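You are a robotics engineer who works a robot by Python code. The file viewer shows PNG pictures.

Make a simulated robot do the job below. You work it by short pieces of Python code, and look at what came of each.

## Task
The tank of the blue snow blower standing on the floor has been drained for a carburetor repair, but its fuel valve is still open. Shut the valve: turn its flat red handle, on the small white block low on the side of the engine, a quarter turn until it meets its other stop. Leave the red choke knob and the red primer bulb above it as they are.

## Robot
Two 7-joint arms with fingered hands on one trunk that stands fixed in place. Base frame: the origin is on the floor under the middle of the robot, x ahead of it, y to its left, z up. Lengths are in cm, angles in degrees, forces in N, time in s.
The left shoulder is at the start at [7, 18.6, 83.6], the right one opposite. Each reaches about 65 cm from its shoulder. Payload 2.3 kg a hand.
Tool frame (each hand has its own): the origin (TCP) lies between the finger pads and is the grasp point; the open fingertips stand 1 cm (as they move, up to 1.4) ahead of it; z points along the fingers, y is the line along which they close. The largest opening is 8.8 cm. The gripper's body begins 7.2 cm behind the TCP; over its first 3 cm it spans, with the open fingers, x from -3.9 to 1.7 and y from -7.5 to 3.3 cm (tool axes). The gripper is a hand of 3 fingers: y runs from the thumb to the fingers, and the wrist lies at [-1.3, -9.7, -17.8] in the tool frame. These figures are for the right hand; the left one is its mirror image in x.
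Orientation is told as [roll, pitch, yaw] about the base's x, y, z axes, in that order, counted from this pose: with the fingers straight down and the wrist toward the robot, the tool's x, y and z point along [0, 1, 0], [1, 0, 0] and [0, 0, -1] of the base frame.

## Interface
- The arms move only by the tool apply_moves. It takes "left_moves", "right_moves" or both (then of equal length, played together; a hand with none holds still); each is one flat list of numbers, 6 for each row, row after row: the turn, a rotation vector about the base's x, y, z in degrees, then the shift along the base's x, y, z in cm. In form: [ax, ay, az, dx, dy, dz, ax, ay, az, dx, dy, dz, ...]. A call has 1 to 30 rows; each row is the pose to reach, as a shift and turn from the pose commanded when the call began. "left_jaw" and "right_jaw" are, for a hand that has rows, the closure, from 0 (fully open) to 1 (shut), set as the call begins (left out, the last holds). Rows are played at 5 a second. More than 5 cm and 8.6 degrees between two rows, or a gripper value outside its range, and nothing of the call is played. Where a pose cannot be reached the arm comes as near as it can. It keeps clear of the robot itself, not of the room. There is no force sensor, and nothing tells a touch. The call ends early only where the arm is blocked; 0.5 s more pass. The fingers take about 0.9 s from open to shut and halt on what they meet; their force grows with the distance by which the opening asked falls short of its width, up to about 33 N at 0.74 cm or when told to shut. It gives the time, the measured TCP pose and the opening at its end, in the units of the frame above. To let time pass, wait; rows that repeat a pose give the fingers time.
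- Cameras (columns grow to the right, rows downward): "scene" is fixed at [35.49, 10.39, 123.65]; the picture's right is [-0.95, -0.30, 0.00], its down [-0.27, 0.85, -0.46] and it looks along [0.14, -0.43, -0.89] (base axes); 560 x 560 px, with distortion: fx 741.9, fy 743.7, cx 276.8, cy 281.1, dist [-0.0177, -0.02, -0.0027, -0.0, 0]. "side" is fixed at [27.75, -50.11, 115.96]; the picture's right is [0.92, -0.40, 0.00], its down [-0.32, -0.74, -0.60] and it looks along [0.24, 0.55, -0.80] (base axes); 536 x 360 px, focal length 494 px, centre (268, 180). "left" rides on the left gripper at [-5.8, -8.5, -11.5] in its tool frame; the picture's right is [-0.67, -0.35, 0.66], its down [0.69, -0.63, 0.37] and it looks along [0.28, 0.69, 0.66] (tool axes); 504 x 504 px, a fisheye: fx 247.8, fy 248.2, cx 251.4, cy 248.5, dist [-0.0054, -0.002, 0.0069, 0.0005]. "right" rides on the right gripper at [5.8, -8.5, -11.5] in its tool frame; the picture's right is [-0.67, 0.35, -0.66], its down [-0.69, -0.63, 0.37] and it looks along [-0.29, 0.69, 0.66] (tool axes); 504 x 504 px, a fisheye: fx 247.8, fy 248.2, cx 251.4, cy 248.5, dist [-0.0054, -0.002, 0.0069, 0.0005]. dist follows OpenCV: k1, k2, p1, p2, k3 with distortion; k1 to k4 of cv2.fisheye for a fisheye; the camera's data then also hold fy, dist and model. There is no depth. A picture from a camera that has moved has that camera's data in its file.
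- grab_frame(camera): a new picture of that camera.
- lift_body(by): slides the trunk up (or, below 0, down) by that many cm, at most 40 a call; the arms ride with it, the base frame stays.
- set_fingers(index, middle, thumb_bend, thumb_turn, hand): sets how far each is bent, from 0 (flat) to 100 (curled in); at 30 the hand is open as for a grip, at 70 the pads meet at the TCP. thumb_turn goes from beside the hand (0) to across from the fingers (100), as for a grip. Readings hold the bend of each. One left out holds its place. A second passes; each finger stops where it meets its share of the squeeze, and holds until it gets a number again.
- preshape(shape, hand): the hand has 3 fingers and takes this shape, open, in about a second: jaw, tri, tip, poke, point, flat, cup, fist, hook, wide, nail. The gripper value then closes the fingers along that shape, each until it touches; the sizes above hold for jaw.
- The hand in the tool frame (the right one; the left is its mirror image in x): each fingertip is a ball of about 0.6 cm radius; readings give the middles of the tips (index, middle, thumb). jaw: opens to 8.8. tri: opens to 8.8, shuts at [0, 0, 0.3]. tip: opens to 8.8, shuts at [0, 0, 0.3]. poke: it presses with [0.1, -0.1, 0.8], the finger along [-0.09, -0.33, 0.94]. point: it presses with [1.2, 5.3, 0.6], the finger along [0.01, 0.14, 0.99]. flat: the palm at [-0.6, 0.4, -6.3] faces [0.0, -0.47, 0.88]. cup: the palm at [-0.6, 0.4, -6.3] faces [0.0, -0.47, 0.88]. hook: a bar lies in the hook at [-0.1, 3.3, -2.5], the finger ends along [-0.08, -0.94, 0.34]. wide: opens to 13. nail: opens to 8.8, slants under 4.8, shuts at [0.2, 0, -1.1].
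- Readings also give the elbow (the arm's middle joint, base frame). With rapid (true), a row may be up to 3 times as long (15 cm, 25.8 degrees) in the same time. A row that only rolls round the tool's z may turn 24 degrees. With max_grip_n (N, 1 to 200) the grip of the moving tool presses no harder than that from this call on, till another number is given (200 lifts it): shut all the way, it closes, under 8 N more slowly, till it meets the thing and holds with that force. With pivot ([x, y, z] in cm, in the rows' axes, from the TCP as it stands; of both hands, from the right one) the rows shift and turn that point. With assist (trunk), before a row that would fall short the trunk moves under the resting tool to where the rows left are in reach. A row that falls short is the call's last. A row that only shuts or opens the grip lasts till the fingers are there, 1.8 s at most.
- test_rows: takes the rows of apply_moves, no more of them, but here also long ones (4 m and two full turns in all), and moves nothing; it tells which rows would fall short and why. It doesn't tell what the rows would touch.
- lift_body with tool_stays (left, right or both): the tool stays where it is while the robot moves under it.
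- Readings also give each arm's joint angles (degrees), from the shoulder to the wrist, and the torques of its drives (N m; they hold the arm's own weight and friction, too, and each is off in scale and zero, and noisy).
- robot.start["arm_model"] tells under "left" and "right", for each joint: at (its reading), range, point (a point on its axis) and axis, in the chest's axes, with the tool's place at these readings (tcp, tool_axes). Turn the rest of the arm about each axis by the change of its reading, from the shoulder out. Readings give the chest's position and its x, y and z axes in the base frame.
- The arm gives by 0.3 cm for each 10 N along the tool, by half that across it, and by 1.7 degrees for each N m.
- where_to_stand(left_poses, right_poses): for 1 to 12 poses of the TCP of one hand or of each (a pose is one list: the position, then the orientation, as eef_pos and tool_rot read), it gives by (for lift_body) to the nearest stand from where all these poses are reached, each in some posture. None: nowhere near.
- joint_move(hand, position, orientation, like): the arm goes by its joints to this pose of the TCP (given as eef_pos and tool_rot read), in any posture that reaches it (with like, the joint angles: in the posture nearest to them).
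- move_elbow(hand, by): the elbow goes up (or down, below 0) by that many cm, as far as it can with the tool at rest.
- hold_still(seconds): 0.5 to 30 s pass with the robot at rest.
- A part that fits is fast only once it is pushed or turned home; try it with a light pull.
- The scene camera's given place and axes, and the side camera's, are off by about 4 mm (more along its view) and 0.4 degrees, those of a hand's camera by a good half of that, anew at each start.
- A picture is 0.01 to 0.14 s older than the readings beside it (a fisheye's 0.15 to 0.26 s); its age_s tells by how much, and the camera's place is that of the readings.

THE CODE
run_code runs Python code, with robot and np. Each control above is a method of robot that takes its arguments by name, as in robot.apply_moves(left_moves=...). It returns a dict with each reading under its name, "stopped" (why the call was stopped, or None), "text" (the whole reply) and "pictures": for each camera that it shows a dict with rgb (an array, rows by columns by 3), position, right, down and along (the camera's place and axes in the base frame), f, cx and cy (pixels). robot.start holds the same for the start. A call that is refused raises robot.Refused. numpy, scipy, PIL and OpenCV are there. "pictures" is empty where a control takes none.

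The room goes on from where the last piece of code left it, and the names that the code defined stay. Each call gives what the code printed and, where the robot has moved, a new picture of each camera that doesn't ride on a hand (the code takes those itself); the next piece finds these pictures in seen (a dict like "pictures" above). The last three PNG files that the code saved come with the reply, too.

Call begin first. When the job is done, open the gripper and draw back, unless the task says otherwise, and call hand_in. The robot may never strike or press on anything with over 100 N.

Request:
begin()

```text
The code runs in /workdir/runs/start0.
time: 0.0
left_eef_pos: [38.82, 1.85, 66.19]
left_tool_rot: [0.2, 0.1, -0.1]
left_width: 8.75
left_shape: jaw
left_bend: [30.0, 30.0, 30.0, 97.0]
left_fingertips: [[-0.54, 4.85, 0.16], [0.88, 5.04, 0.29], [-0.02, -4.97, 0.17]]
left_joint angles: [139.7, -1.9, 42.3, 117.9, 77.3, 41.9, -60.1]
left_joint torques: [4.04, 1.2, 0.85, -1.36, -0.29, 0.2, 0.07]
left_elbow: [23.07, 16.24, 100.22]
right_eef_pos: [34.84, -30.62, 66.91]
right_tool_rot: [0.1, 0.1, 0.0]
right_width: 8.76
right_shape: jaw
right_bend: [30.0, 30.0, 30.0, 97.0]
right_fingertips: [[0.47, 4.92, 0.17], [-0.95, 5.01, 0.33], [0.03, -5.07, 0.12]]
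right_joint angles: [168.2, 28.0, -28.5, 132.1, -38.1, 8.2, -1.1]
right_joint torques: [4.22, -2.23, 0.89, -1.21, 0.0, 0.37, -0.01]
right_elbow: [12.8, -30.48, 102.3]
trunk travel left (down, up): [-39.4, 44.6]
chest position: [0.28, -0.19, 83.66]
chest axes: [[1.0, 0.0, -0.0038], [0.0, 1.0, 0.0021], [0.0038, -0.0021, 1.0]]
at 0 s; pictures: scene, side
```

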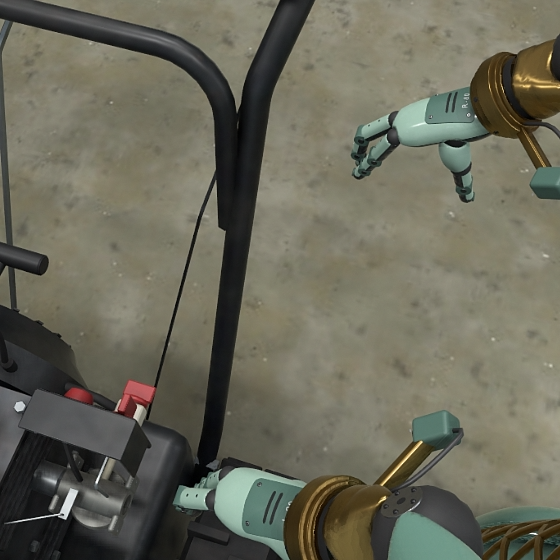

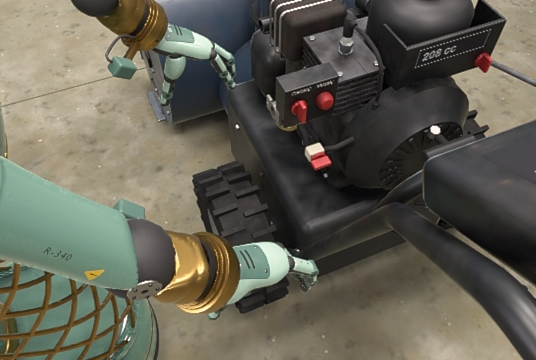

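```python
from PIL import Image
import cv2, json
print(robot.start.keys())
print(robot.start['arm_model'])
P={}
for c in ['scene','side','left','right']:
    r=robot.grab_frame(camera=c)
    P[c]=r['pictures'][c]
    print(c,{k:v for k,v in P[c].items() if k!='rgb'})
def crop(p,box,s,name):
    im=Image.fromarray(p['rgb']).crop(box); im=im.resize((im.width*s,im.height*s),Image.BICUBIC); im.save(name)
crop(P['side'],(260,60,380,200),7,'a.png')
crop(P['scene'],(40,350,200,510),6,'b.png')
Image.fromarray(np.hstack([P['left']['rgb'],P['right']['rgb']])).save('c.png')
```

```text
dict_keys(['stopped', 'text', 'time', 'left_eef_pos', 'left_tool_rot', 'left_width', 'left_shape', 'left_bend', 'left_fingertips', 'left_joint angles', 'left_joint torques', 'left_elbow', 'right_eef_pos', 'right_tool_rot', 'right_width', 'right_shape', 'right_bend', 'right_fingertips', 'right_joint angles', 'right_joint torques', 'right_elbow', 'trunk travel left (down, up)', 'chest position', 'chest axes', 'pictures', 'arm_model'])
{'left': {'at': [139.74, -1.92, 42.33, 117.86, 77.27, 41.87, -60.07], 'range': [[-66.0, 170.0], [-23.0, 147.0], [-147.0, 147.0], [2.0, 144.0], [-164.0, 164.0], [-115.0, 115.0], [-172.0, 172.0]], 'point': [[6.69, 13.4, -0.03], [6.69, 18.77, -0.04], [11.1, 18.55, 5.21], [22.67, 16.48, 16.33], [25.84, 11.77, 12.01], [28.52, 3.42, 0.63], [31.86, 3.41, -3.74]], 'axis': [[0.0, -1.0, 0.0021], [-0.7655, 0.0013, 0.6434], [-0.643, 0.032, -0.7652], [0.5315, 0.738, -0.4158], [-0.187, 0.581, 0.7921], [0.6888, -0.4974, 0.5274], [-0.6068, 0.0026, 0.7949]], 'slides': [False, False, False, False, False, False, False], 'tcp': [38.32, 2.1, -17.09], 'tool_axes': [[0.0002, 1.0, -0.0031], [1.0, -0.0001, 0.0062], [0.0062, -0.0031, -1.0]]}, 'right': {'at': [168.24, 27.96, -28.52, 132.13, -38.07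, 8.25, -1.05], 'range': [[-66.0, 170.0], [-23.0, 147.0], [-147.0, 147.0], [2.0, 144.0], [-164.0, 164.0], [-115.0, 115.0], [-172.0, 172.0]], 'point': [[6.69, -13.05, 0.02], [6.69, -18.42, 0.04], [7.9, -21.63, 5.98], [12.61, -30.08, 18.95], [17.46, -31.53, 13.92], [24.45, -31.53, 1.37], [27.79, -31.55, -3.0]], 'axis': [[0.0, -1.0, 0.0021], [0.9798, -0.0004, -0.2001], [0.1767, -0.4671, 0.8664], [0.5503, 0.7767, 0.3065], [0.4867, -0.0001, -0.8736], [-0.0148, -0.9999, -0.0081], [0.607, -0.0025, -0.7947]], 'slides': [False, False, False, False, False, False, False], 'tcp': [34.25, -30.32, -16.35], 'tool_axes': [[0.0002, 1.0, -0.0031], [1.0, -0.0001, 0.0065], [0.0065, -0.0031, -1.0]]}}
scene {'position': array([ 35.49,  10.39, 123.65]), 'right': array([-0.9539, -0.3003,  0.    ]), 'down': array([-0.2673,  0.8491, -0.4557]), 'along': array([ 0.1368, -0.4347, -0.8901]), 'f': 741.9, 'cx': 276.8, 'cy': 281.1, 'fy': 743.7, 'dist': array([-0.0177, -0.02  , -0.0027, -0.    ,  0.    ]), 'model': 'radial', 'age_s': 0.112}
side {'position': array([ 27.75, -50.11, 115.96]), 'right': array([ 0.9173, -0.3982,  0.    ]), 'down': array([-0.3195, -0.736 , -0.5969]), 'along': array([ 0.2377,  0.5475, -0.8023]), 'f': 494.5, 'cx': 268.0, 'cy': 180.0, 'age_s': 0.075}
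left {'position': array([30.35, -4.07, 77.68]), 'right': array([-0.3481, -0.6694, -0.6562]), 'down': array([-0.6296,  0.6856, -0.3655]), 'along': array([ 0.6945,  0.2859, -0.6602]), 'f': 247.8, 'cx': 251.4, 'cy': 248.5, 'fy': 248.2, 'dist': array([-0.0054, -0.002 ,  0.0069,  0.0005]), 'model': 'fisheye', 'age_s': 0.218}
right {'position': array([ 26.28, -24.73,  78.48]), 'right': array([ 0.3482, -0.6712,  0.6545]), 'down': array([-0.6309, -0.6842, -0.366 ]), 'along': array([ 0.6933, -0.2854, -0.6617]), 'f': 247.8, 'cx': 251.4, 'cy': 248.5, 'fy': 248.2, 'dist': array([-0.0054, -0.002 ,  0.0069,  0.0005]), 'model': 'fisheye', 'age_s': 0.212}
at 0 s; pictures: a.png, b.png, c.png
```

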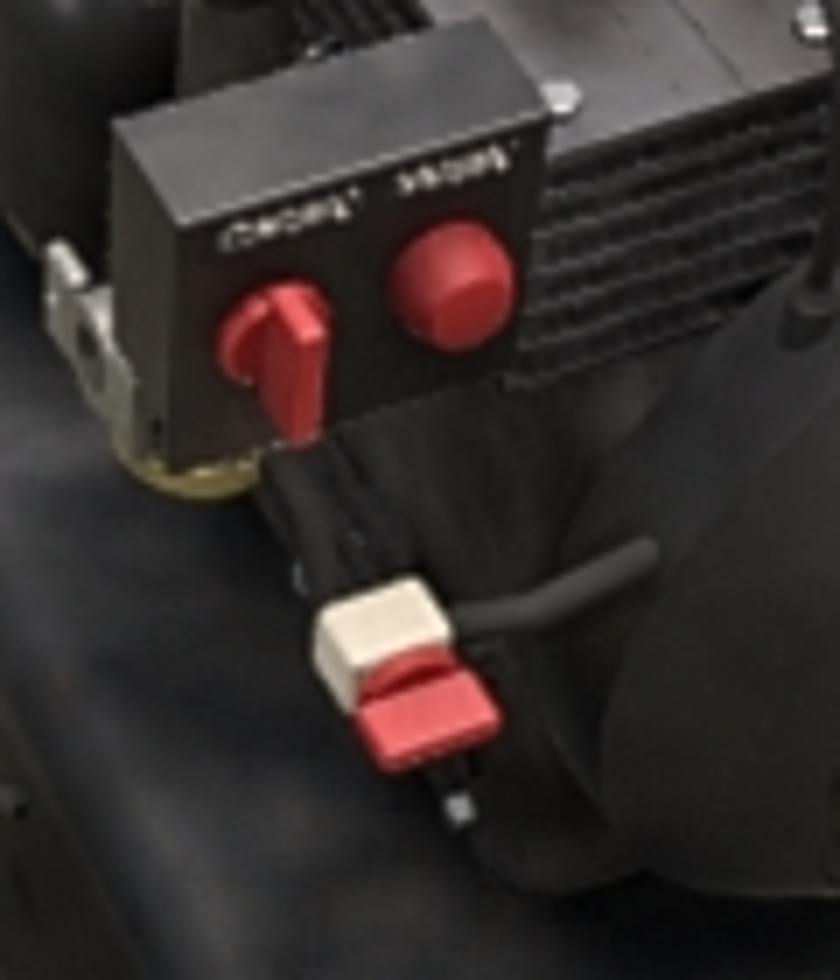

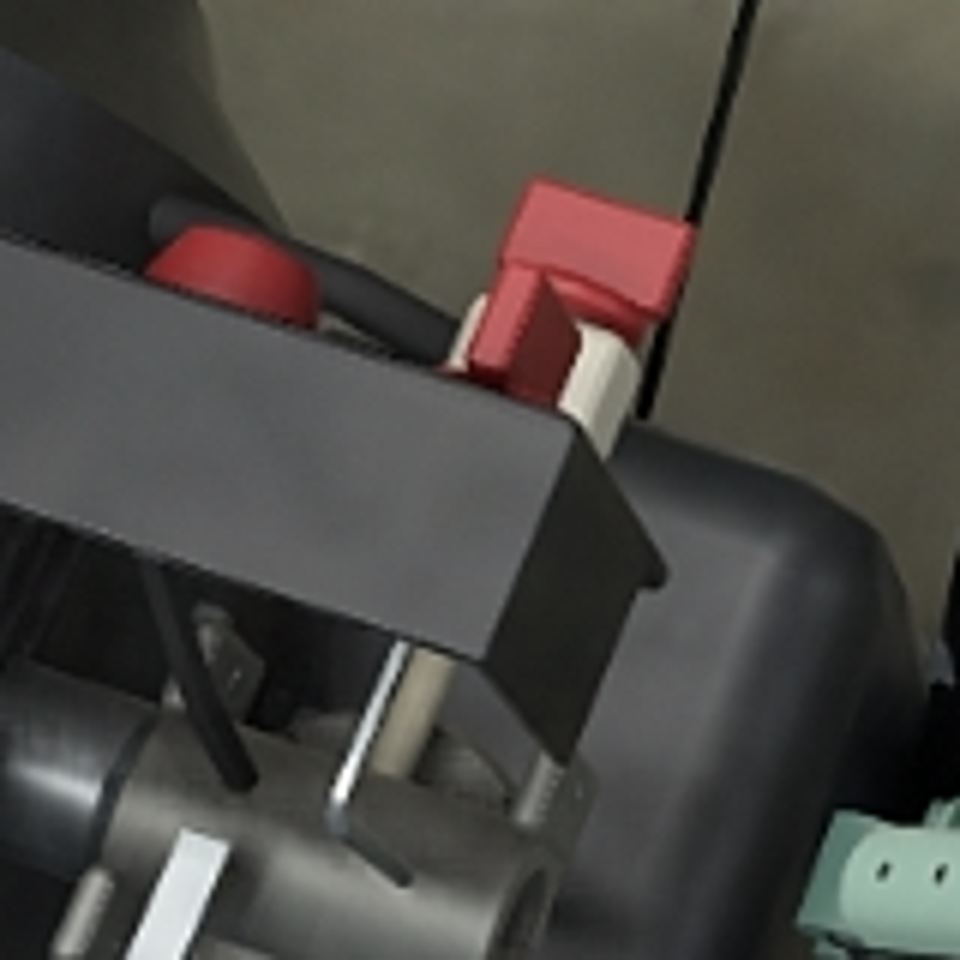

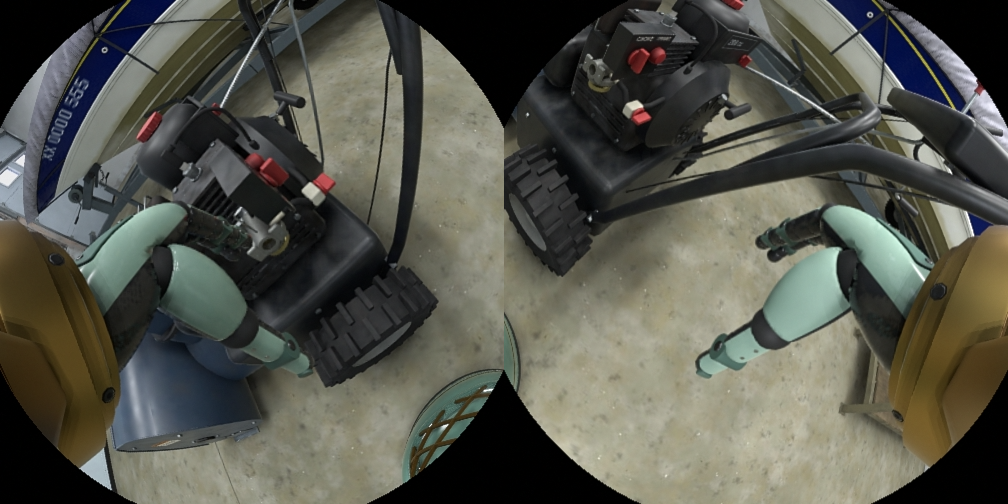

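```python
from scipy.spatial.transform import Rotation as Rot
def ray(p,u,v):
    K=np.array([[p['f'],0,p['cx']],[0,p.get('fy',p['f']),p['cy']],[0,0,1.]])
    pt=np.array([[[u,v]]],float)
    m=p.get('model')
    if m=='fisheye': x,y=cv2.fisheye.undistortPoints(pt,K,np.array(p['dist'],float))[0,0]
    elif m=='radial': x,y=cv2.undistortPoints(pt,K,np.array(p['dist'],float))[0,0]
    else: x,y=(u-p['cx'])/p['f'],(v-p['cy'])/p['f']
    d=x*np.array(p['right'])+y*np.array(p['down'])+np.array(p['along'])
    return np.array(p['position'],float),d/np.linalg.norm(d)
def proj(p,X):
    X=np.atleast_2d(np.array(X,float))-np.array(p['position'])
    Xc=np.stack([X@p['right'],X@p['down'],X@p['along']],1)
    K=np.array([[p['f'],0,p['cx']],[0,p.get('fy',p['f']),p['cy']],[0,0,1.]])
    m=p.get('model')
    if m=='fisheye':
        r=np.hypot(Xc[:,0],Xc[:,1]); th=np.arctan2(r,Xc[:,2]); k=p['dist']
        td=th*(1+k[0]*th**2+k[1]*th**4+k[2]*th**6+k[3]*th**8)
        return np.stack([K[0,0]*td*Xc[:,0]/r+K[0,2],K[1,1]*td*Xc[:,1]/r+K[1,2]],1)
    d=np.array(p['dist'],float) if m=='radial' else np.zeros(5)
    return cv2.projectPoints(Xc,np.zeros(3),np.zeros(3),K,d)[0][:,0]
def tri(obs):
    A=np.zeros((3,3));b=np.zeros(3);R=[ray(*o) for o in obs]
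    for o,d in R:
        M=np.eye(3)-np.outer(d,d);A+=M;b+=M@o
    X=np.linalg.solve(A,b)
    return X.round(2),[round(float(np.linalg.norm(np.cross(X-o,d))),2) for o,d in R]
def sd(x,y): return (P['side'],260+(x+.5)/7-.5,60+(y+.5)/7-.5)
def sc(x,y): return (P['scene'],40+(x+.5)/6-.5,350+(y+.5)/6-.5)
print('handle outer far',tri([sd(500,710),sc(538,180)]))
print('handle outer near',tri([sd(388,762),sc(695,228)]))
print('handle inner near',tri([sd(358,712),sc(665,312)]))
print('panel top near front',tri([sd(182,228),sc(572,420)]))
print('panel top near back',tri([sd(113,124),sc(480,660)]))
print('choke top out',tri([sd(315,330),sc(520,268)]))
crop(P['left'],(230,130,370,270),7,'a.png')
crop(P['right'],(70,20,200,150),7,'b.png')
```

```text
handle outer far (array([56.69, -8.68, 54.47]), [0.0, 0.0])
handle outer near (array([53.93, -8.77, 54.11]), [0.1, 0.1])
handle inner near (array([53.87, -7.27, 54.22]), [0.06, 0.06])
panel top near front (array([51.31, -2.49, 66.05]), [0.11, 0.11])
panel top near back (array([51.22,  0.86, 66.17]), [0.09, 0.09])
choke top out (array([53.37, -4.69, 64.27]), [0.06, 0.06])
at 0 s; pictures: a.png, b.png
```

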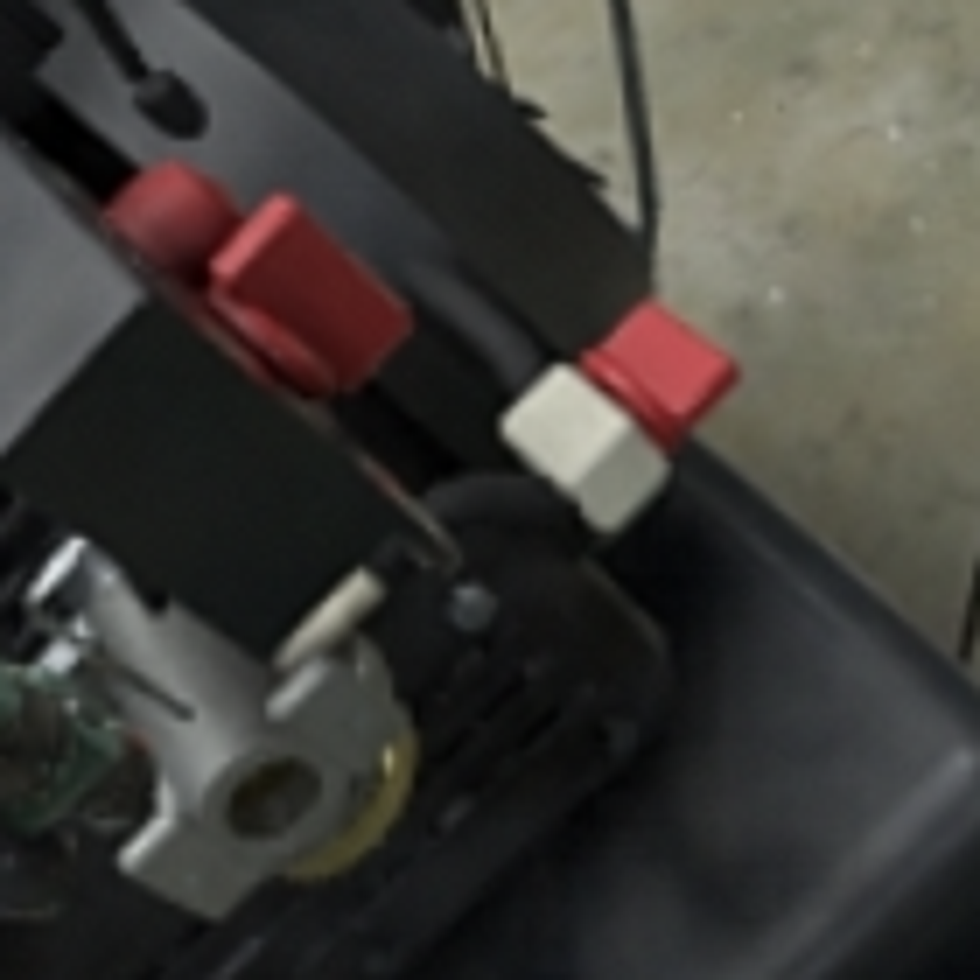

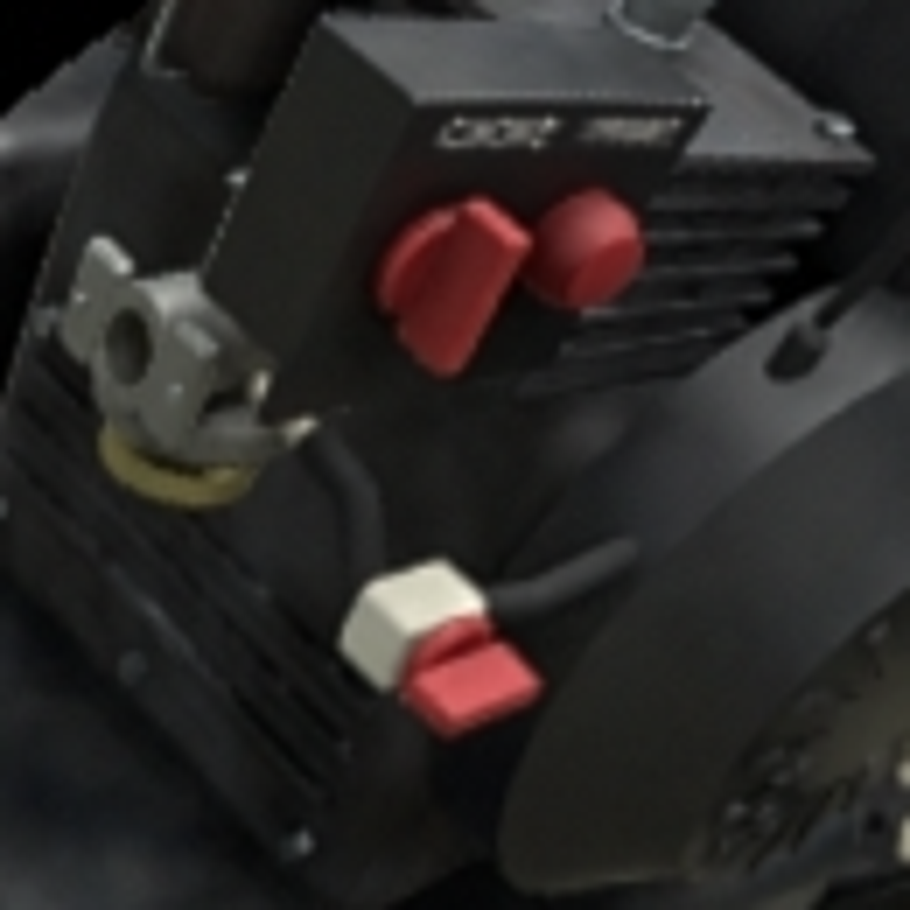

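```python
def full(p,s,name):
    im=Image.fromarray(p['rgb']); im=im.resize((im.width*s,im.height*s),Image.BICUBIC); im.save(name)
full(P['side'],3,'a.png'); full(P['right'],2,'b.png'); full(P['left'],2,'c.png')
```

```text
at 0 s; pictures: a.png, b.png, c.png
```

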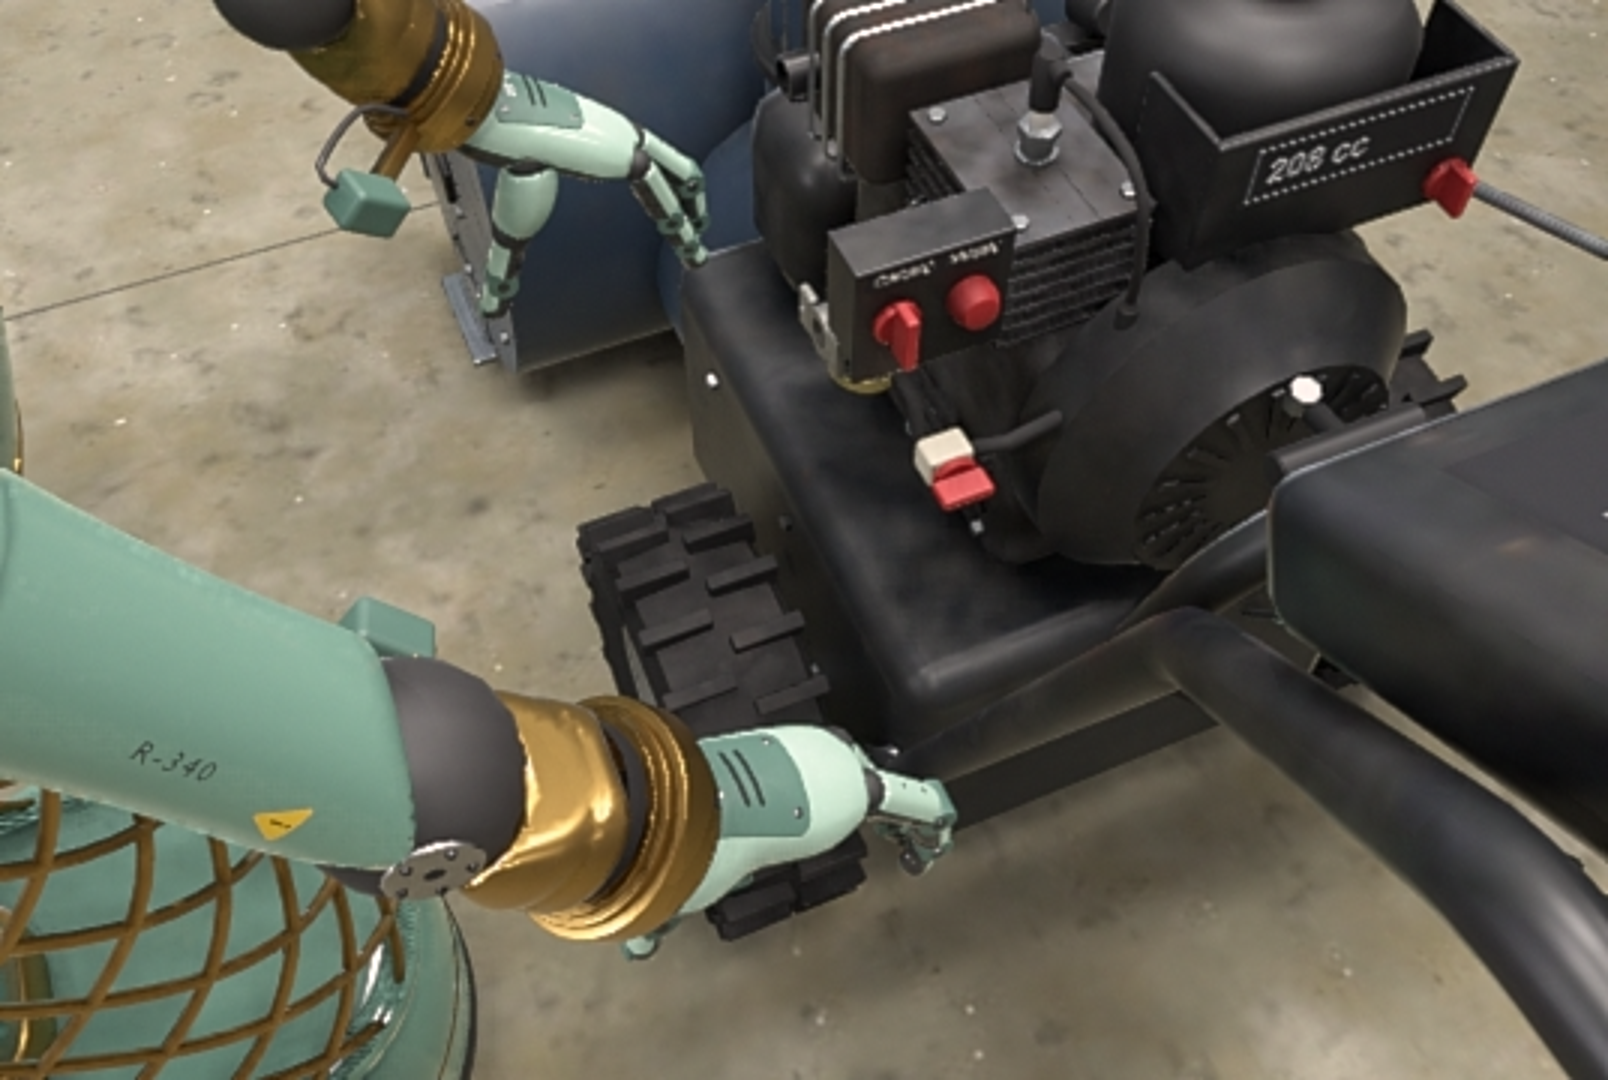

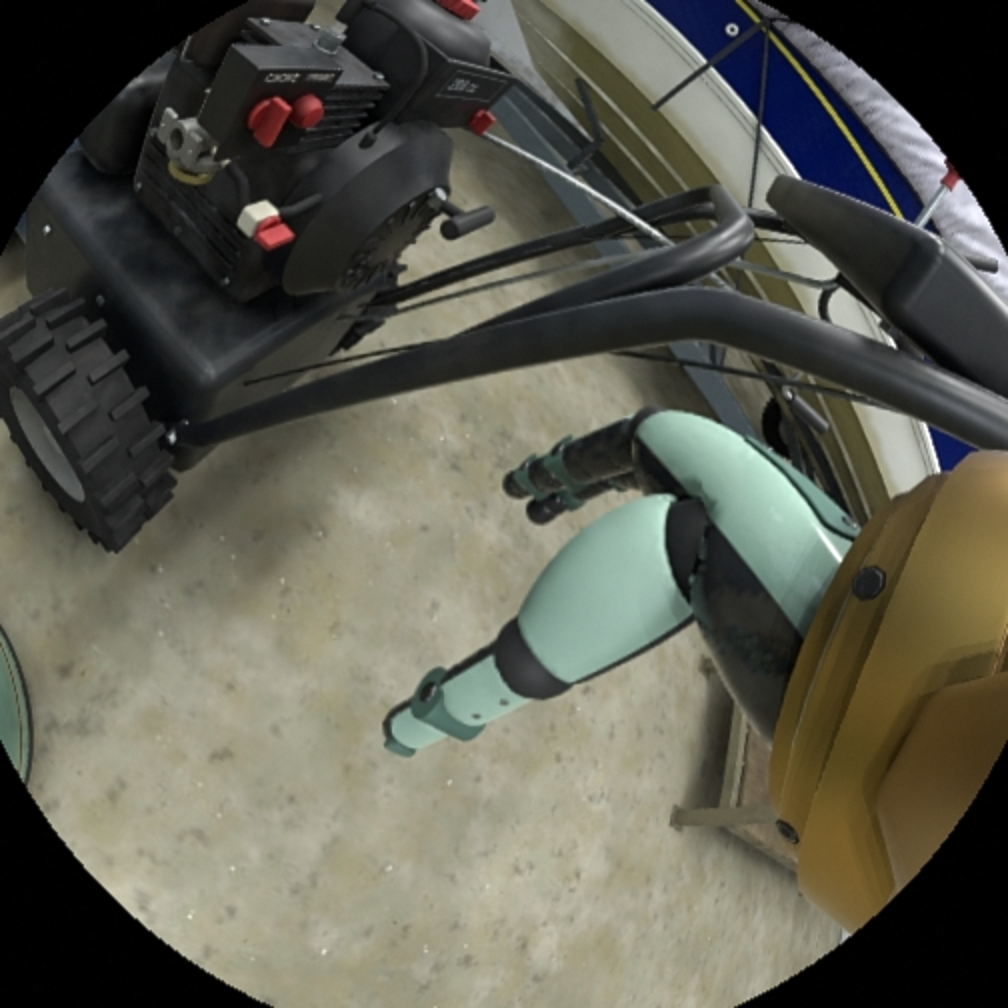

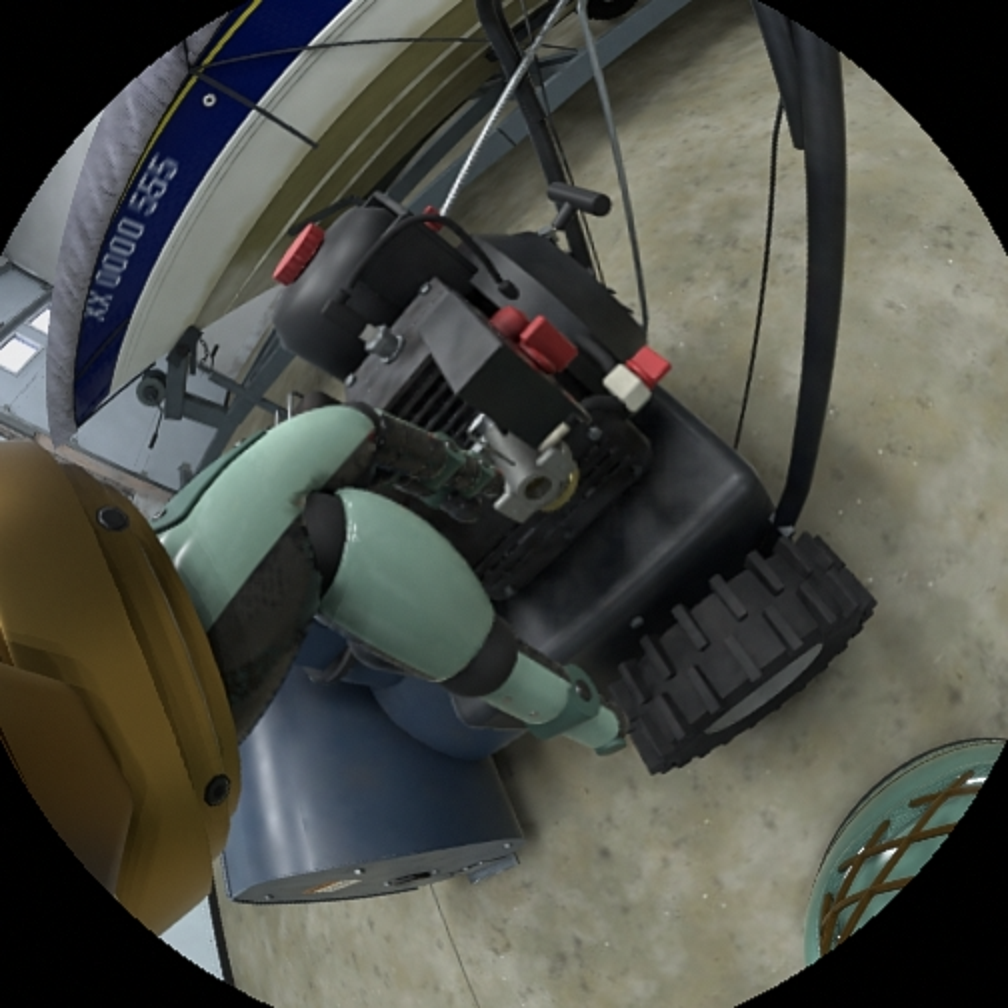

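```python
def curve(pA,ptsA,pB,polyB):
    polyB=np.array(polyB,float); dense=np.vstack([np.linspace(a,b,200) for a,b in zip(polyB[:-1],polyB[1:])])
    out=[]
    for u,v in ptsA:
        o,d=ray(pA,u,v); t=np.arange(10,130,.1); X=o+t[:,None]*d
        uv=proj(pB,X); D=np.min(np.linalg.norm(uv[:,None]-dense[None],axis=2),1)
        i=D.argmin(); out.append(X[i]); print(X[i].round(1),round(D[i],1))
    return np.array(out)
print('tube')
tube=curve(P['right'],np.array([(200,435),(300,402),(400,375),(500,350),(600,330),(690,314),(740,322)])/2,P['scene'],[(207,460),(222,340),(238,230),(253,120),(263,75),(292,5)])
print('cable')
cable=curve(P['scene'],[(156,385),(175,305),(195,235),(213,180)],P['left'],np.array([(737,445),(755,340),(768,240),(781,100)])/2)
def r2(x,y): return (P['right'],x/2-.25,y/2-.25)
def l2(x,y): return (P['left'],x/2-.25,y/2-.25)
def s3(x,y): return (P['side'],x/3-.33,y/3-.33)
print('starter grip end',tri([r2(450,230),l2(603,205),(P['scene'],42,264)]))
print('bolt',tri([r2(172,437),l2(786,531)]))
print('deck corner',tri([r2(208,378),l2(752,480),s3(915,680)]))
print('hose end',tri([r2(320,198),s3(1057,417),sc(155,215)]))
def l7(x,y): return (P['left'],230+(x+.5)/7-.5,130+(y+.5)/7-.5)
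def r7(x,y): return (P['right'],70+(x+.5)/7-.5,20+(y+.5)/7-.5)
print('handle outer far',tri([sd(500,710),sc(538,180),l7(652,298),r7(540,678)]))
print('handle outer near',tri([sd(388,762),sc(695,228),l7(735,366),r7(447,722)]))
print('handle inner near',tri([sd(358,712),sc(665,312),l7(675,420),r7(410,680)]))
print('handle outer far',tri([l7(652,298),r7(540,678)]))
print('handle outer near',tri([l7(735,366),r7(447,722)]))
print('handle inner near',tri([l7(675,420),r7(410,680)]))
print('panel top',tri([sd(182,228),r7(415,103),sc(572,420)]),tri([sd(550,110),r7(710,100)]))
```

```text
tube
[ 51.5 -11.2  28.3] 0.2
[ 51.2 -19.1  45.9] 0.1
[ 50.9 -23.7  56.1] 0.1
[ 50.7 -26.7  63.2] 0.3
[ 50.5 -29.2  68.8] 0.2
[ 50.2 -31.   73.3] 0.2
[ 50.  -32.6  75.2] 0.2
cable
[ 58.8 -14.   36.4] 0.1
[ 57.1 -20.2  48. ] 0.1
[ 55.5 -24.8  57. ] 0.0
[ 54.7 -29.   61.4] 8.1
starter grip end (array([ 68.96, -16.47,  57.02]), [0.3, 0.2, 0.35])
bolt (array([50.06, -8.42, 25.65]), [0.06, 0.06])
deck corner (array([53.02, -8.55, 35.49]), [0.3, 0.51, 0.69])
hose end (array([62.26, -6.08, 54.14]), [0.38, 0.38, 0.34])
handle outer far (array([56.71, -8.67, 53.61]), [0.53, 0.32, 0.42, 0.23])
handle outer near (array([53.9 , -8.69, 53.32]), [0.4, 0.44, 0.32, 0.31])
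handle inner near (array([53.89, -7.17, 53.4 ]), [0.41, 0.4, 0.26, 0.29])
handle outer far (array([56.31, -8.77, 53.55]), [0.08, 0.08])
handle outer near (array([53.51, -8.72, 53.27]), [0.0, 0.0])
handle inner near (array([53.75, -7.15, 53.15]), [0.01, 0.01])
panel top (array([51.35, -2.38, 65.55]), [0.25, 0.33, 0.31]) (array([60.41, -1.79, 65.26]), [0.16, 0.16])
at 0 s; pictures: none, as the robot has not moved
```

```python
R0=np.array([[0,1,0],[1,0,0],[0,0,-1.]]).T
def R_of(rpy): return Rot.from_euler('xyz',rpy,degrees=True).as_matrix()@R0
def rpy_of(R): return Rot.from_matrix(R@R0.T).as_euler('xyz',degrees=True)
V=np.array([55.1,-8.0,53.1])
def Ry(d): return Rot.from_rotvec([0,d,0],degrees=True).as_matrix()
def grip_R(a,th,up=1):
    a=np.radians(a); z=np.array([np.sin(a),np.cos(a),0]); y=np.array([0,0,up*1.]); return Ry(th)@np.stack([np.cross(y,z),y,z],1)
for up,ths in [(1,[-10,0,30,60,90,100]),(-1,[10,0,-30,-60,-90]),(-1,[0,30,60,90])]:
  for a in [30,45,60]:
    poses=[list(V)+list(rpy_of(grip_R(a,t,up))) for t in ths]
    r=robot.where_to_stand(right_poses=poses)
    print(up,ths,a,r['text'])
print('wheel',tri([r2(65,291),s3(715,486)]), tri([l2(818,535),r2(172,478)]))
print(curve(P['side'],np.array([(660,505),(690,570),(712,625),(735,690),(580,527),(755,530)])/3,P['left'],np.array([(640,700),(700,640),(770,590),(830,560)])/2))
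```

```text
solution.py:74: UserWarning: Gimbal lock detected. Setting third angle to zero since it is not possible to uniquely determine all angles.
1 [-10, 0, 30, 60, 90, 100] 30 by: None
1 [-10, 0, 30, 60, 90, 100] 45 by: None
1 [-10, 0, 30, 60, 90, 100] 60 by: -20.0
-1 [10, 0, -30, -60, -90] 30 by: -30.0
-1 [10, 0, -30, -60, -90] 45 by: -30.0
-1 [10, 0, -30, -60, -90] 60 by: -30.0
-1 [0, 30, 60, 90] 30 by: None
-1 [0, 30, 60, 90] 45 by: None
-1 [0, 30, 60, 90] 60 by: None
wheel (array([48.63, 13.54, 31.84]), [0.74, 0.74]) (array([ 48.29, -11.14,  21.65]), [0.18, 0.18])
[44.1 12.9 33.7] 2.2
[43.   3.2 38.9] 0.0
[42.9 -0.7 37.9] 0.1
[42.9 -4.4 35.8] 0.0
[35.  -6.2 59. ] 3.6
[54.9 23.1 12.6] 16.7
[[44.05449089 12.88730681 33.68295027]
 [42.95758816  3.17289571 38.91668564]
 [42.907173   -0.674127   37.93875567]
 [42.87230114 -4.42585989 35.79438798]
 [35.04138387 -6.21021047 58.97812393]
 [54.87279839 23.09755194 12.63885915]]
at 0 s; pictures: scene, side
```

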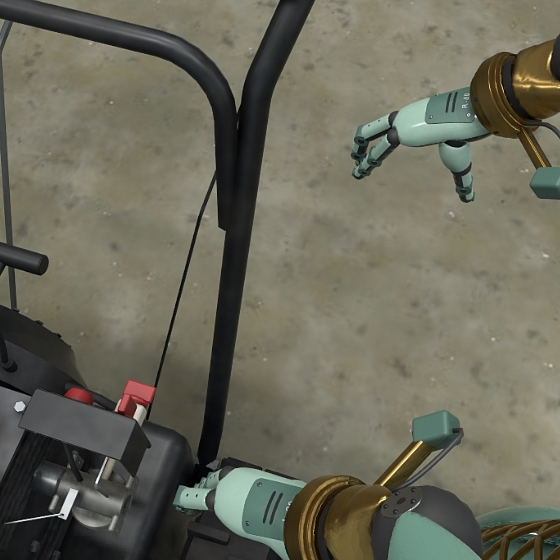

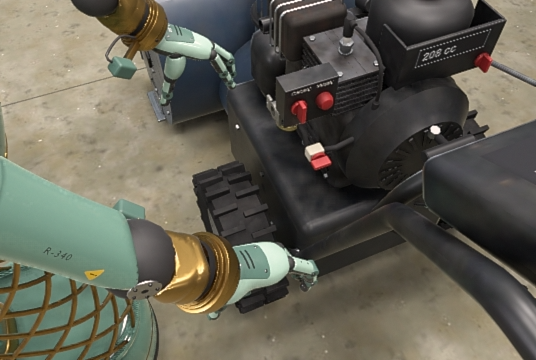

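```python
import warnings; warnings.filterwarnings('ignore')
from scipy.optimize import least_squares
AM=robot.start['arm_model']
def fk(q,hand='right',chest=np.array([0.28,-0.19,83.66]),CA=None):
    m=AM[hand]; R=np.eye(3); t=np.zeros(3); pts=[]
    for i in range(7):
        p=np.array(m['point'][i]); a=np.array(m['axis'][i]); a=a/np.linalg.norm(a)
        pts.append(R@p+t)
        Ri=Rot.from_rotvec(a*np.radians(q[i]-m['at'][i])).as_matrix()
        t=R@(p-Ri@p)+t; R=R@Ri
    if CA is None: CA=np.array(robot.start['chest axes']).T
    tcp=CA@(R@np.array(m['tcp'])+t)+chest
    return tcp,CA@R@np.array(m['tool_axes']).T,np.array(pts)@CA.T+chest
print(fk(robot.start['right_joint angles']))
def ik(pos,R,q0,dz,hand='right',w=0.01):
    rg=np.array(AM[hand]['range']); ch=np.array([0.28,-0.19,83.66+dz]); q0=np.clip(q0,rg[:,0]+1,rg[:,1]-1)
    def f(q):
        p,Rr,_=fk(q,hand,ch)
        return np.r_[p-pos,Rot.from_matrix(Rr@R.T).as_rotvec()*30,w*(q-q0)*.1]
    s=least_squares(f,q0,bounds=(rg[:,0],rg[:,1]),max_nfev=60)
    return s.x,np.linalg.norm(s.fun[:6]),fk(s.x,hand,ch)[2]
tb=np.vstack([np.linspace(a,b,20) for a,b in zip(tube[:-1],tube[1:])])
def dtube(X): return np.min(np.linalg.norm(tb-X,axis=1))
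for up,ths in [(1,[0,30,60,90]),(-1,[0,-30,-60,-90])]:
  for a in [40,55]:
   for dz in [-20,-30]:
    q=np.array([30,30,0,80,0,0,0.])
    print('--',up,a,dz)
    for t in ths:
        R=grip_R(a,t,up); q,e,pts=ik(V,R,q,dz)
        print(t,q.round(0),round(e,2),'elbow',pts[3].round(0),'wrist',pts[5].round(0),'tube',[round(dtube(pts[5]*(1-s)+s*(V+R@np.array([0,0,-5]))),1) for s in (0,.3,.6,1)])
```

```text
(array([ 34.45833593, -30.47492847,  67.09196984]), array([[-9.74974659e-04,  1.00002635e+00,  1.70121115e-03],
       [ 1.00000570e+00,  1.04908082e-03, -1.30688618e-03],
       [-1.30981430e-03,  1.69951583e-03, -1.00003305e+00]]), array([[  6.970076  , -13.240042  ,  83.627173  ],
       [  6.97015809, -18.610084  ,  83.63589597],
       [  8.20640851, -21.83678467,  89.5614914 ],
       [ 12.97395438, -30.32291332, 102.48697274],
       [ 17.80419183, -31.76004372,  97.43422097],
       [ 24.74489052, -31.72794193,  84.85678303],
       [ 28.06390645, -31.73626378,  80.47072716]]))
-- 1 40 -20
0 [ 76.  35.  64.  80.  90. -71. 172.] 6.59 elbow [ 26. -30.  58.] wrist [ 39. -19.  45.] tube [np.float64(12.5), np.float64(9.0), np.float64(7.4), np.float64(9.6)]
30 [ 47.  41. 124.  92.  90. -11. 172.] 3.51 elbow [ 21. -32.  52.] wrist [ 39. -20.  52.] tube [np.float64(12.5), np.float64(9.3), np.float64(8.0), np.float64(10.3)]
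60 [ 81.  47.  88.  86. 135.  -2. 172.] 0.0 elbow [ 24. -34.  61.] wrist [ 41. -22.  57.] tube [np.float64(9.5), np.float64(7.3), np.float64(7.5), np.float64(11.0)]
90 [ 97.  37.  66.  62. 164.  27. 172.] 4.16 elbow [ 27. -31.  65.] wrist [ 46. -25.  60.] tube [np.float64(4.4), np.float64(4.3), np.float64(6.9), np.float64(11.6)]
-- 1 40 -30
0 [ 80.  43.  81.  90.  90. -52. 172.] 5.36 elbow [ 25. -33.  50.] wrist [ 40. -19.  44.] tube [np.float64(11.3), np.float64(8.1), np.float64(6.9), np.float64(9.6)]
30 [ 54.  39. 138.  89. 115.   8. 151.] 0.0 elbow [ 23. -32.  44.] wrist [ 41. -22.  50.] tube [np.float64(10.0), np.float64(6.9), np.float64(6.4), np.float64(10.3)]
60 [113.  46.  65.  88. 156.   1. 172.] 0.0 elbow [ 23. -33.  60.] wrist [ 41. -22.  57.] tube [np.float64(9.5), np.float64(7.3), np.float64(7.5), np.float64(11.0)]
90 [100.  11.  71.   2. 164.  69. 172.] 6.59 elbow [ 30. -21.  57.] wrist [ 50. -26.  61.] tube [np.float64(1.0), np.float64(3.2), np.float64(6.8), np.float64(11.6)]
-- 1 55 -20
0 [ 69.  32.  71.  69.  90. -70. 172.] 1.02 elbow [ 26. -29.  56.] wrist [ 40. -19.  44.] tube [np.float64(10.9), np.float64(8.2), np.float64(7.5), np.float64(10.5)]
30 [ 84.  44.  69.  93. 119. -43. 164.] 0.0 elbow [ 25. -33.  61.] wrist [ 38. -19.  52.] tube [np.float64(13.0), np.float64(10.1), np.float64(9.1), np.float64(11.3)]
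60 [115.  37.  45.  96. 160. -22. 167.] 0.0 elbow [ 25. -31.  70.] wrist [ 40. -19.  60.] tube [np.float64(12.4), np.float64(10.4), np.float64(10.0), np.float64(12.1)]
90 [107.  30.  52.  58. 164.  29. 172.] 6.11 elbow [ 27. -28.  68.] wrist [ 47. -23.  64.] tube [np.float64(4.6), np.float64(6.0), np.float64(8.7), np.float64(12.8)]
-- 1 55 -30
0 [ 71.  41.  93.  84.  86. -48. 168.] 0.0 elbow [ 25. -32.  48.] wrist [ 41. -19.  43.] tube [np.float64(10.1), np.float64(7.4), np.float64(7.1), np.float64(10.5)]
30 [ 98.  49.  75. 102. 142. -32. 148.] 0.0 elbow [ 24. -34.  55.] wrist [ 38. -19.  52.] tube [np.float64(13.0), np.float64(10.1), np.float64(9.1), np.float64(11.3)]
60 [132.  36.  40.  92. 164.  -8. 172.] 1.67 elbow [ 23. -31.  65.] wrist [ 40. -21.  59.] tube [np.float64(11.3), np.float64(9.4), np.float64(9.3), np.float64(12.1)]
90 [105.   8.  57.   2. 164.  70. 172.] 7.29 elbow [ 29. -20.  58.] wrist [ 49. -24.  64.] tube [np.float64(3.4), np.float64(5.8), np.float64(8.8), np.float64(12.8)]
-- -1 40 -20
0 [125.  22.  22.  84.  44. -21.  79.] 0.0 elbow [ 26. -26.  74.] wrist [ 43. -21.  63.] tube [np.float64(9.7), np.float64(8.6), np.float64(8.4), np.float64(9.6)]
-30 [82. 48. 81. 93.  0.  7. 62.] 0.0 elbow [ 24. -34.  61.] wrist [ 40. -21.  55.] tube [np.float64(11.7), np.float64(8.8), np.float64(7.4), np.float64(9.0)]
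-60 [ 81.  36.  61.  77. -84.  44. 134.] 0.0 elbow [ 26. -31.  59.] wrist [ 41. -21.  47.] tube [np.float64(10.7), np.float64(7.0), np.float64(5.5), np.float64(8.8)]
-90 [ 62.   8.  60.  12. -98.  76. 152.] 0.48 elbow [ 27. -20.  52.] wrist [ 45. -21.  41.] tube [np.float64(7.3), np.float64(3.3), np.float64(3.6), np.float64(9.1)]
-- -1 40 -30
0 [141.  15.  14.  79.  38. -35. 100.] 0.0 elbow [ 23. -24.  69.] wrist [ 43. -21.  63.] tube [np.float64(9.7), np.float64(8.6), np.float64(8.4), np.float64(9.6)]
-30 [139.  12.   6.  97. 114. -39.   8.] 0.0 elbow [ 23. -23.  69.] wrist [ 40. -21.  55.] tube [np.float64(11.7), np.float64(8.8), np.float64(7.4), np.float64(9.0)]
-60 [122.  13.   9.  91. 129. -67. -29.] 0.0 elbow [ 27. -24.  63.] wrist [ 41. -21.  47.] tube [np.float64(10.7), np.float64(7.0), np.float64(5.5), np.float64(8.8)]
-90 [ 99.  10.  12.  59. 128. -86. -39.] 0.0 elbow [ 30. -22.  55.] wrist [ 45. -21.  41.] tube [np.float64(6.9), np.float64(3.0), np.float64(3.5), np.float64(9.1)]
-- -1 55 -20
0 [109.  39.  61.  96.  70.  24.  41.] 0.0 elbow [ 25. -31.  69.] wrist [ 40. -17.  63.] tube [np.float64(14.0), np.float64(12.0), np.float64(10.7), np.float64(10.5)]
-30 [ 64.  45. 101. 101.  -4.  28.  61.] 0.0 elbow [ 23. -33.  56.] wrist [ 37. -17.  54.] tube [np.float64(14.9), np.float64(11.6), np.float64(9.5), np.float64(9.6)]
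-60 [ 65.  34.  80.  77. -79.  47. 124.] 0.0 elbow [ 25. -30.  55.] wrist [ 39. -17.  45.] tube [np.float64(12.3), np.float64(8.8), np.float64(7.0), np.float64(9.2)]
-90 [  57.    4.   79.   12. -105.   78.  153.] 1.73 elbow [ 26. -18.  51.] wrist [ 44. -17.  39.] tube [np.float64(7.7), np.float64(4.6), np.float64(4.9), np.float64(9.6)]
-- -1 55 -30
0 [119.  39.  70.  91.  95.  38.  21.] 0.0 elbow [ 24. -31.  62.] wrist [ 40. -17.  63.] tube [np.float64(14.0), np.float64(12.0), np.float64(10.7), np.float64(10.5)]
-30 [ 85.  48.  97. 106.  25.  34.  48.] 0.0 elbow [ 24. -34.  52.] wrist [ 37. -17.  54.] tube [np.float64(14.9), np.float64(11.6), np.float64(9.5), np.float64(9.6)]
-60 [ 44.  32. 136.  94. -36.  12.  53.] 0.01 elbow [ 22. -29.  40.] wrist [ 39. -17.  45.] tube [np.float64(12.3), np.float64(8.8), np.float64(7.0), np.float64(9.2)]
-90 [  62.   22.  103.   52. -119.   56.  140.] 0.0 elbow [ 27. -25.  44.] wrist [ 45. -17.  38.] tube [np.float64(6.1), np.float64(3.4), np.float64(4.7), np.float64(9.6)]
at 0 s; pictures: none, as the robot has not moved
```

```python
for a in [45,55,65]:
   for dz in [-15,-22,-30]:
    q=np.array([71,41,93,84,-94,48,-12.])
    print('--',a,dz)
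    for t in [-10,0,30,60,90,100]:
        R=grip_R(a,t,1); q,e,pts=ik(V,R,q,dz)
        print(t,q.round(0),round(e,2),'elbow',pts[3].round(0),'wrist',pts[5].round(0),'tube',[float(round(dtube(pts[5]*(1-s)+s*(V+R@np.array([0,0,-5]))),1)) for s in (0,.3,.6,1)])
```

```text
-- 45 -15
-10 [  56.    9.   82.   12. -116.   88.   27.] 2.3 elbow [ 26. -20.  55.] wrist [ 43. -21.  43.] tube [8.8, 5.7, 5.4, 9.6]
0 [  56.    9.   80.   12. -115.   82.   33.] 0.14 elbow [ 26. -20.  56.] wrist [ 43. -21.  44.] tube [8.5, 5.5, 5.5, 9.9]
30 [ 68.  39.  79.  74. -96.  42.  16.] 0.0 elbow [ 25. -31.  61.] wrist [ 40. -21.  51.] tube [10.9, 7.9, 7.3, 10.6]
60 [ 89.  43.  66.  85. -62.  16.  14.] 0.0 elbow [ 25. -33.  67.] wrist [ 41. -21.  58.] tube [10.4, 8.3, 8.3, 11.3]
90 [ 97.  35.  66.  70. -49. -21.  26.] 0.0 elbow [ 27. -30.  70.] wrist [ 45. -21.  65.] tube [7.6, 7.7, 9.0, 12.0]
100 [ 96.  30.  69.  58. -44. -36.  26.] 0.0 elbow [ 28. -28.  70.] wrist [ 48. -21.  66.] tube [6.8, 7.7, 9.4, 12.2]
-- 45 -22
-10 [  65.   20.   80.   35. -113.   80.   21.] 0.0 elbow [ 27. -24.  52.] wrist [ 45. -21.  42.] tube [7.2, 4.1, 4.7, 9.6]
0 [  68.   31.   79.   57. -109.   67.   15.] 0.0 elbow [ 26. -28.  54.] wrist [ 43. -21.  43.] tube [8.4, 5.4, 5.5, 9.9]
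30 [ 79.  46.  78.  87. -83.  34.   8.] 0.0 elbow [ 24. -33.  58.] wrist [ 40. -21.  51.] tube [10.9, 7.9, 7.3, 10.6]
60 [108.  43.  55.  91. -49.  13.  13.] 0.0 elbow [ 25. -33.  66.] wrist [ 41. -21.  58.] tube [10.4, 8.3, 8.3, 11.3]
90 [113.  33.  56.  70. -36. -26.  24.] 0.0 elbow [ 26. -30.  68.] wrist [ 45. -21.  65.] tube [7.6, 7.7, 9.0, 12.0]
100 [111.  27.  58.  56. -31. -42.  25.] 0.0 elbow [ 27. -27.  68.] wrist [ 48. -21.  66.] tube [6.8, 7.7, 9.4, 12.2]
-- 45 -30
-10 [  75.   33.   84.   61. -112.   65.   14.] 0.0 elbow [ 27. -29.  48.] wrist [ 45. -21.  42.] tube [7.2, 4.1, 4.7, 9.6]
0 [  78.   39.   84.   74. -105.   53.   11.] 0.0 elbow [ 26. -31.  49.] wrist [ 43. -21.  43.] tube [8.4, 5.4, 5.5, 9.9]
30 [ 93.  49.  78.  94. -68.  25.   0.] 0.0 elbow [ 24. -34.  54.] wrist [ 40. -21.  51.] tube [10.9, 7.9, 7.3, 10.6]
60 [124.  41.  49.  90. -42.   4.  17.] 0.0 elbow [ 23. -32.  63.] wrist [ 41. -21.  58.] tube [10.4, 8.3, 8.3, 11.3]
90 [123.  29.  54.  62. -29. -38.  25.] 0.0 elbow [ 25. -28.  64.] wrist [ 45. -21.  65.] tube [7.6, 7.7, 9.0, 12.0]
100 [119.  21.  55.  43. -25. -56.  26.] 0.0 elbow [ 27. -25.  63.] wrist [ 48. -21.  66.] tube [6.8, 7.7, 9.4, 12.2]
-- 55 -15
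-10 [  53.    7.   89.   12. -116.   86.   18.] 0.99 elbow [ 25. -19.  55.] wrist [ 42. -19.  42.] tube [9.2, 6.6, 6.6, 10.2]
0 [  54.   22.   89.   44. -111.   71.    7.] 0.0 elbow [ 25. -25.  56.] wrist [ 41. -19.  43.] tube [10.1, 7.4, 7.1, 10.5]
30 [ 63.  41.  87.  85. -77.  38. -13.] 0.0 elbow [ 24. -32.  60.] wrist [ 38. -19.  52.] tube [13.0, 10.1, 9.1, 11.3]
60 [ 99.  40.  56.  92. -25.  23. -20.] 0.0 elbow [ 26. -32.  70.] wrist [ 40. -19.  60.] tube [12.4, 10.4, 10.0, 12.1]
90 [115.  22.  35.  71. -13. -15.   7.] 0.0 elbow [ 27. -26.  76.] wrist [ 45. -19.  67.] tube [9.9, 9.8, 10.7, 12.8]
100 [111.  17.  35.  56. -11. -33.  11.] 0.0 elbow [ 28. -24.  75.] wrist [ 48. -19.  68.] tube [9.4, 9.9, 11.0, 13.0]
-- 55 -22
-10 [  62.   26.   86.   52. -108.   73.    2.] 0.0 elbow [ 26. -26.  51.] wrist [ 43. -19.  41.] tube [8.4, 6.0, 6.2, 10.2]
0 [  64.   34.   86.   69. -101.   61.   -4.] 0.0 elbow [ 25. -30.  53.] wrist [ 41. -19.  43.] tube [10.1, 7.4, 7.1, 10.5]
30 [ 80.  46.  79.  96. -58.  37. -23.] 0.0 elbow [ 24. -34.  58.] wrist [ 38. -19.  52.] tube [13.0, 10.1, 9.1, 11.3]
60 [117.  38.  46.  96. -12.  19. -20.] 0.0 elbow [ 25. -31.  69.] wrist [ 40. -19.  60.] tube [12.4, 10.4, 10.0, 12.1]
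90 [126.  19.  30.  69.  -5. -24.   8.] 0.0 elbow [ 26. -25.  73.] wrist [ 45. -19.  67.] tube [9.9, 9.8, 10.7, 12.8]
100 [121.  14.  29.  52.  -3. -43.  12.] 0.0 elbow [ 27. -23.  72.] wrist [ 48. -19.  68.] tube [9.4, 9.9, 11.0, 13.0]
-- 55 -30
-10 [  71.   35.   91.   72. -104.   60.   -6.] 0.0 elbow [ 26. -30.  47.] wrist [ 43. -19.  41.] tube [8.4, 6.0, 6.2, 10.2]
0 [ 72.  41.  92.  84. -93.  49. -12.] 0.0 elbow [ 25. -32.  48.] wrist [ 41. -19.  43.] tube [10.1, 7.4, 7.1, 10.5]
30 [ 98.  48.  74. 102. -38.  33. -32.] 0.0 elbow [ 24. -34.  55.] wrist [ 38. -19.  52.] tube [13.0, 10.1, 9.1, 11.3]
60 [136.  32.  37.  94.  -2.   9. -15.] 0.0 elbow [ 22. -30.  67.] wrist [ 40. -19.  60.] tube [12.4, 10.4, 10.0, 12.1]
90 [134.  14.  26.  58.   0. -39.  11.] 0.0 elbow [ 25. -23.  68.] wrist [ 45. -19.  67.] tube [9.9, 9.8, 10.7, 12.8]
100 [124.   8.  26.  32.   1. -62.  16.] 0.0 elbow [ 27. -21.  65.] wrist [ 48. -19.  68.] tube [9.4, 9.9, 11.0, 13.0]
-- 65 -15
-10 [  52.    4.   85.   13. -104.   86.    7.] 0.05 elbow [ 25. -18.  54.] wrist [ 41. -17.  41.] tube [9.9, 7.9, 7.9, 10.8]
0 [ 54.  23.  85.  55. -97.  72. -12.] 0.0 elbow [ 25. -26.  56.] wrist [ 40. -17.  43.] tube [11.8, 9.4, 8.8, 11.2]
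30 [ 68.  40.  81.  92. -56.  48. -36.] 0.0 elbow [ 24. -32.  61.] wrist [ 37. -17.  53.] tube [15.1, 12.2, 10.8, 12.1]
60 [100.  38.  59.  97.   1.  32. -49.] 0.0 elbow [ 26. -31.  71.] wrist [ 39. -17.  62.] tube [14.7, 12.6, 11.7, 12.9]
90 [ 102.   29.   69.   71.   94.   37. -127.] 0.01 elbow [ 28. -28.  72.] wrist [ 45. -17.  69.] tube [12.6, 12.2, 12.4, 13.6]
100 [  98.   22.   76.   53.  107.   51. -141.] 0.0 elbow [ 29. -25.  71.] wrist [ 48. -17.  70.] tube [12.2, 12.3, 12.8, 13.9]
-- 65 -22
-10 [  58.   26.   91.   61. -103.   71.  -15.] 0.0 elbow [ 25. -27.  50.] wrist [ 41. -17.  41.] tube [9.9, 7.8, 7.8, 10.8]
0 [ 59.  34.  92.  77. -93.  60. -23.] 0.0 elbow [ 24. -29.  51.] wrist [ 40. -17.  43.] tube [11.8, 9.4, 8.8, 11.2]
30 [ 78.  45.  83. 102. -39.  45. -49.] 0.0 elbow [ 24. -33.  58.] wrist [ 37. -17.  53.] tube [15.1, 12.2, 10.8, 12.1]
60 [111.  40.  61.  99.  23.  31. -65.] 0.0 elbow [ 25. -32.  67.] wrist [ 39. -17.  62.] tube [14.7, 12.6, 11.7, 12.9]
90 [ 110.   28.   72.   68.  103.   46. -132.] 0.0 elbow [ 27. -27.  68.] wrist [ 45. -17.  69.] tube [12.6, 12.2, 12.4, 13.6]
100 [ 107.   19.   77.   47.  112.   61. -144.] 0.0 elbow [ 29. -24.  67.] wrist [ 48. -17.  70.] tube [12.2, 12.3, 12.8, 13.9]
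-- 65 -30
-10 [ 66.  35.  96.  79. -95.  59. -25.] 0.0 elbow [ 25. -30.  46.] wrist [ 41. -17.  41.] tube [9.9, 7.8, 7.8, 10.8]
0 [ 68.  40.  97.  91. -80.  50. -35.] 0.0 elbow [ 25. -32.  47.] wrist [ 40. -17.  43.] tube [11.8, 9.4, 8.8, 11.2]
30 [ 93.  47.  83. 107. -19.  42. -59.] 0.0 elbow [ 24. -34.  54.] wrist [ 37. -17.  53.] tube [15.1, 12.2, 10.8, 12.1]
60 [112.  41.  79.  95.  52.  38. -98.] 0.0 elbow [ 24. -32.  60.] wrist [ 39. -17.  62.] tube [14.7, 12.6, 11.7, 12.9]
90 [ 108.   23.   97.   54.   93.   68. -138.] 0.0 elbow [ 28. -25.  61.] wrist [ 45. -17.  69.] tube [12.6, 12.2, 12.4, 13.6]
100 [ 111.    3.   94.   12.  104.   80. -158.] 0.22 elbow [ 28. -18.  62.] wrist [ 48. -17.  70.] tube [12.2, 12.3, 12.7, 13.9]
at 0 s; pictures: none, as the robot has not moved
```

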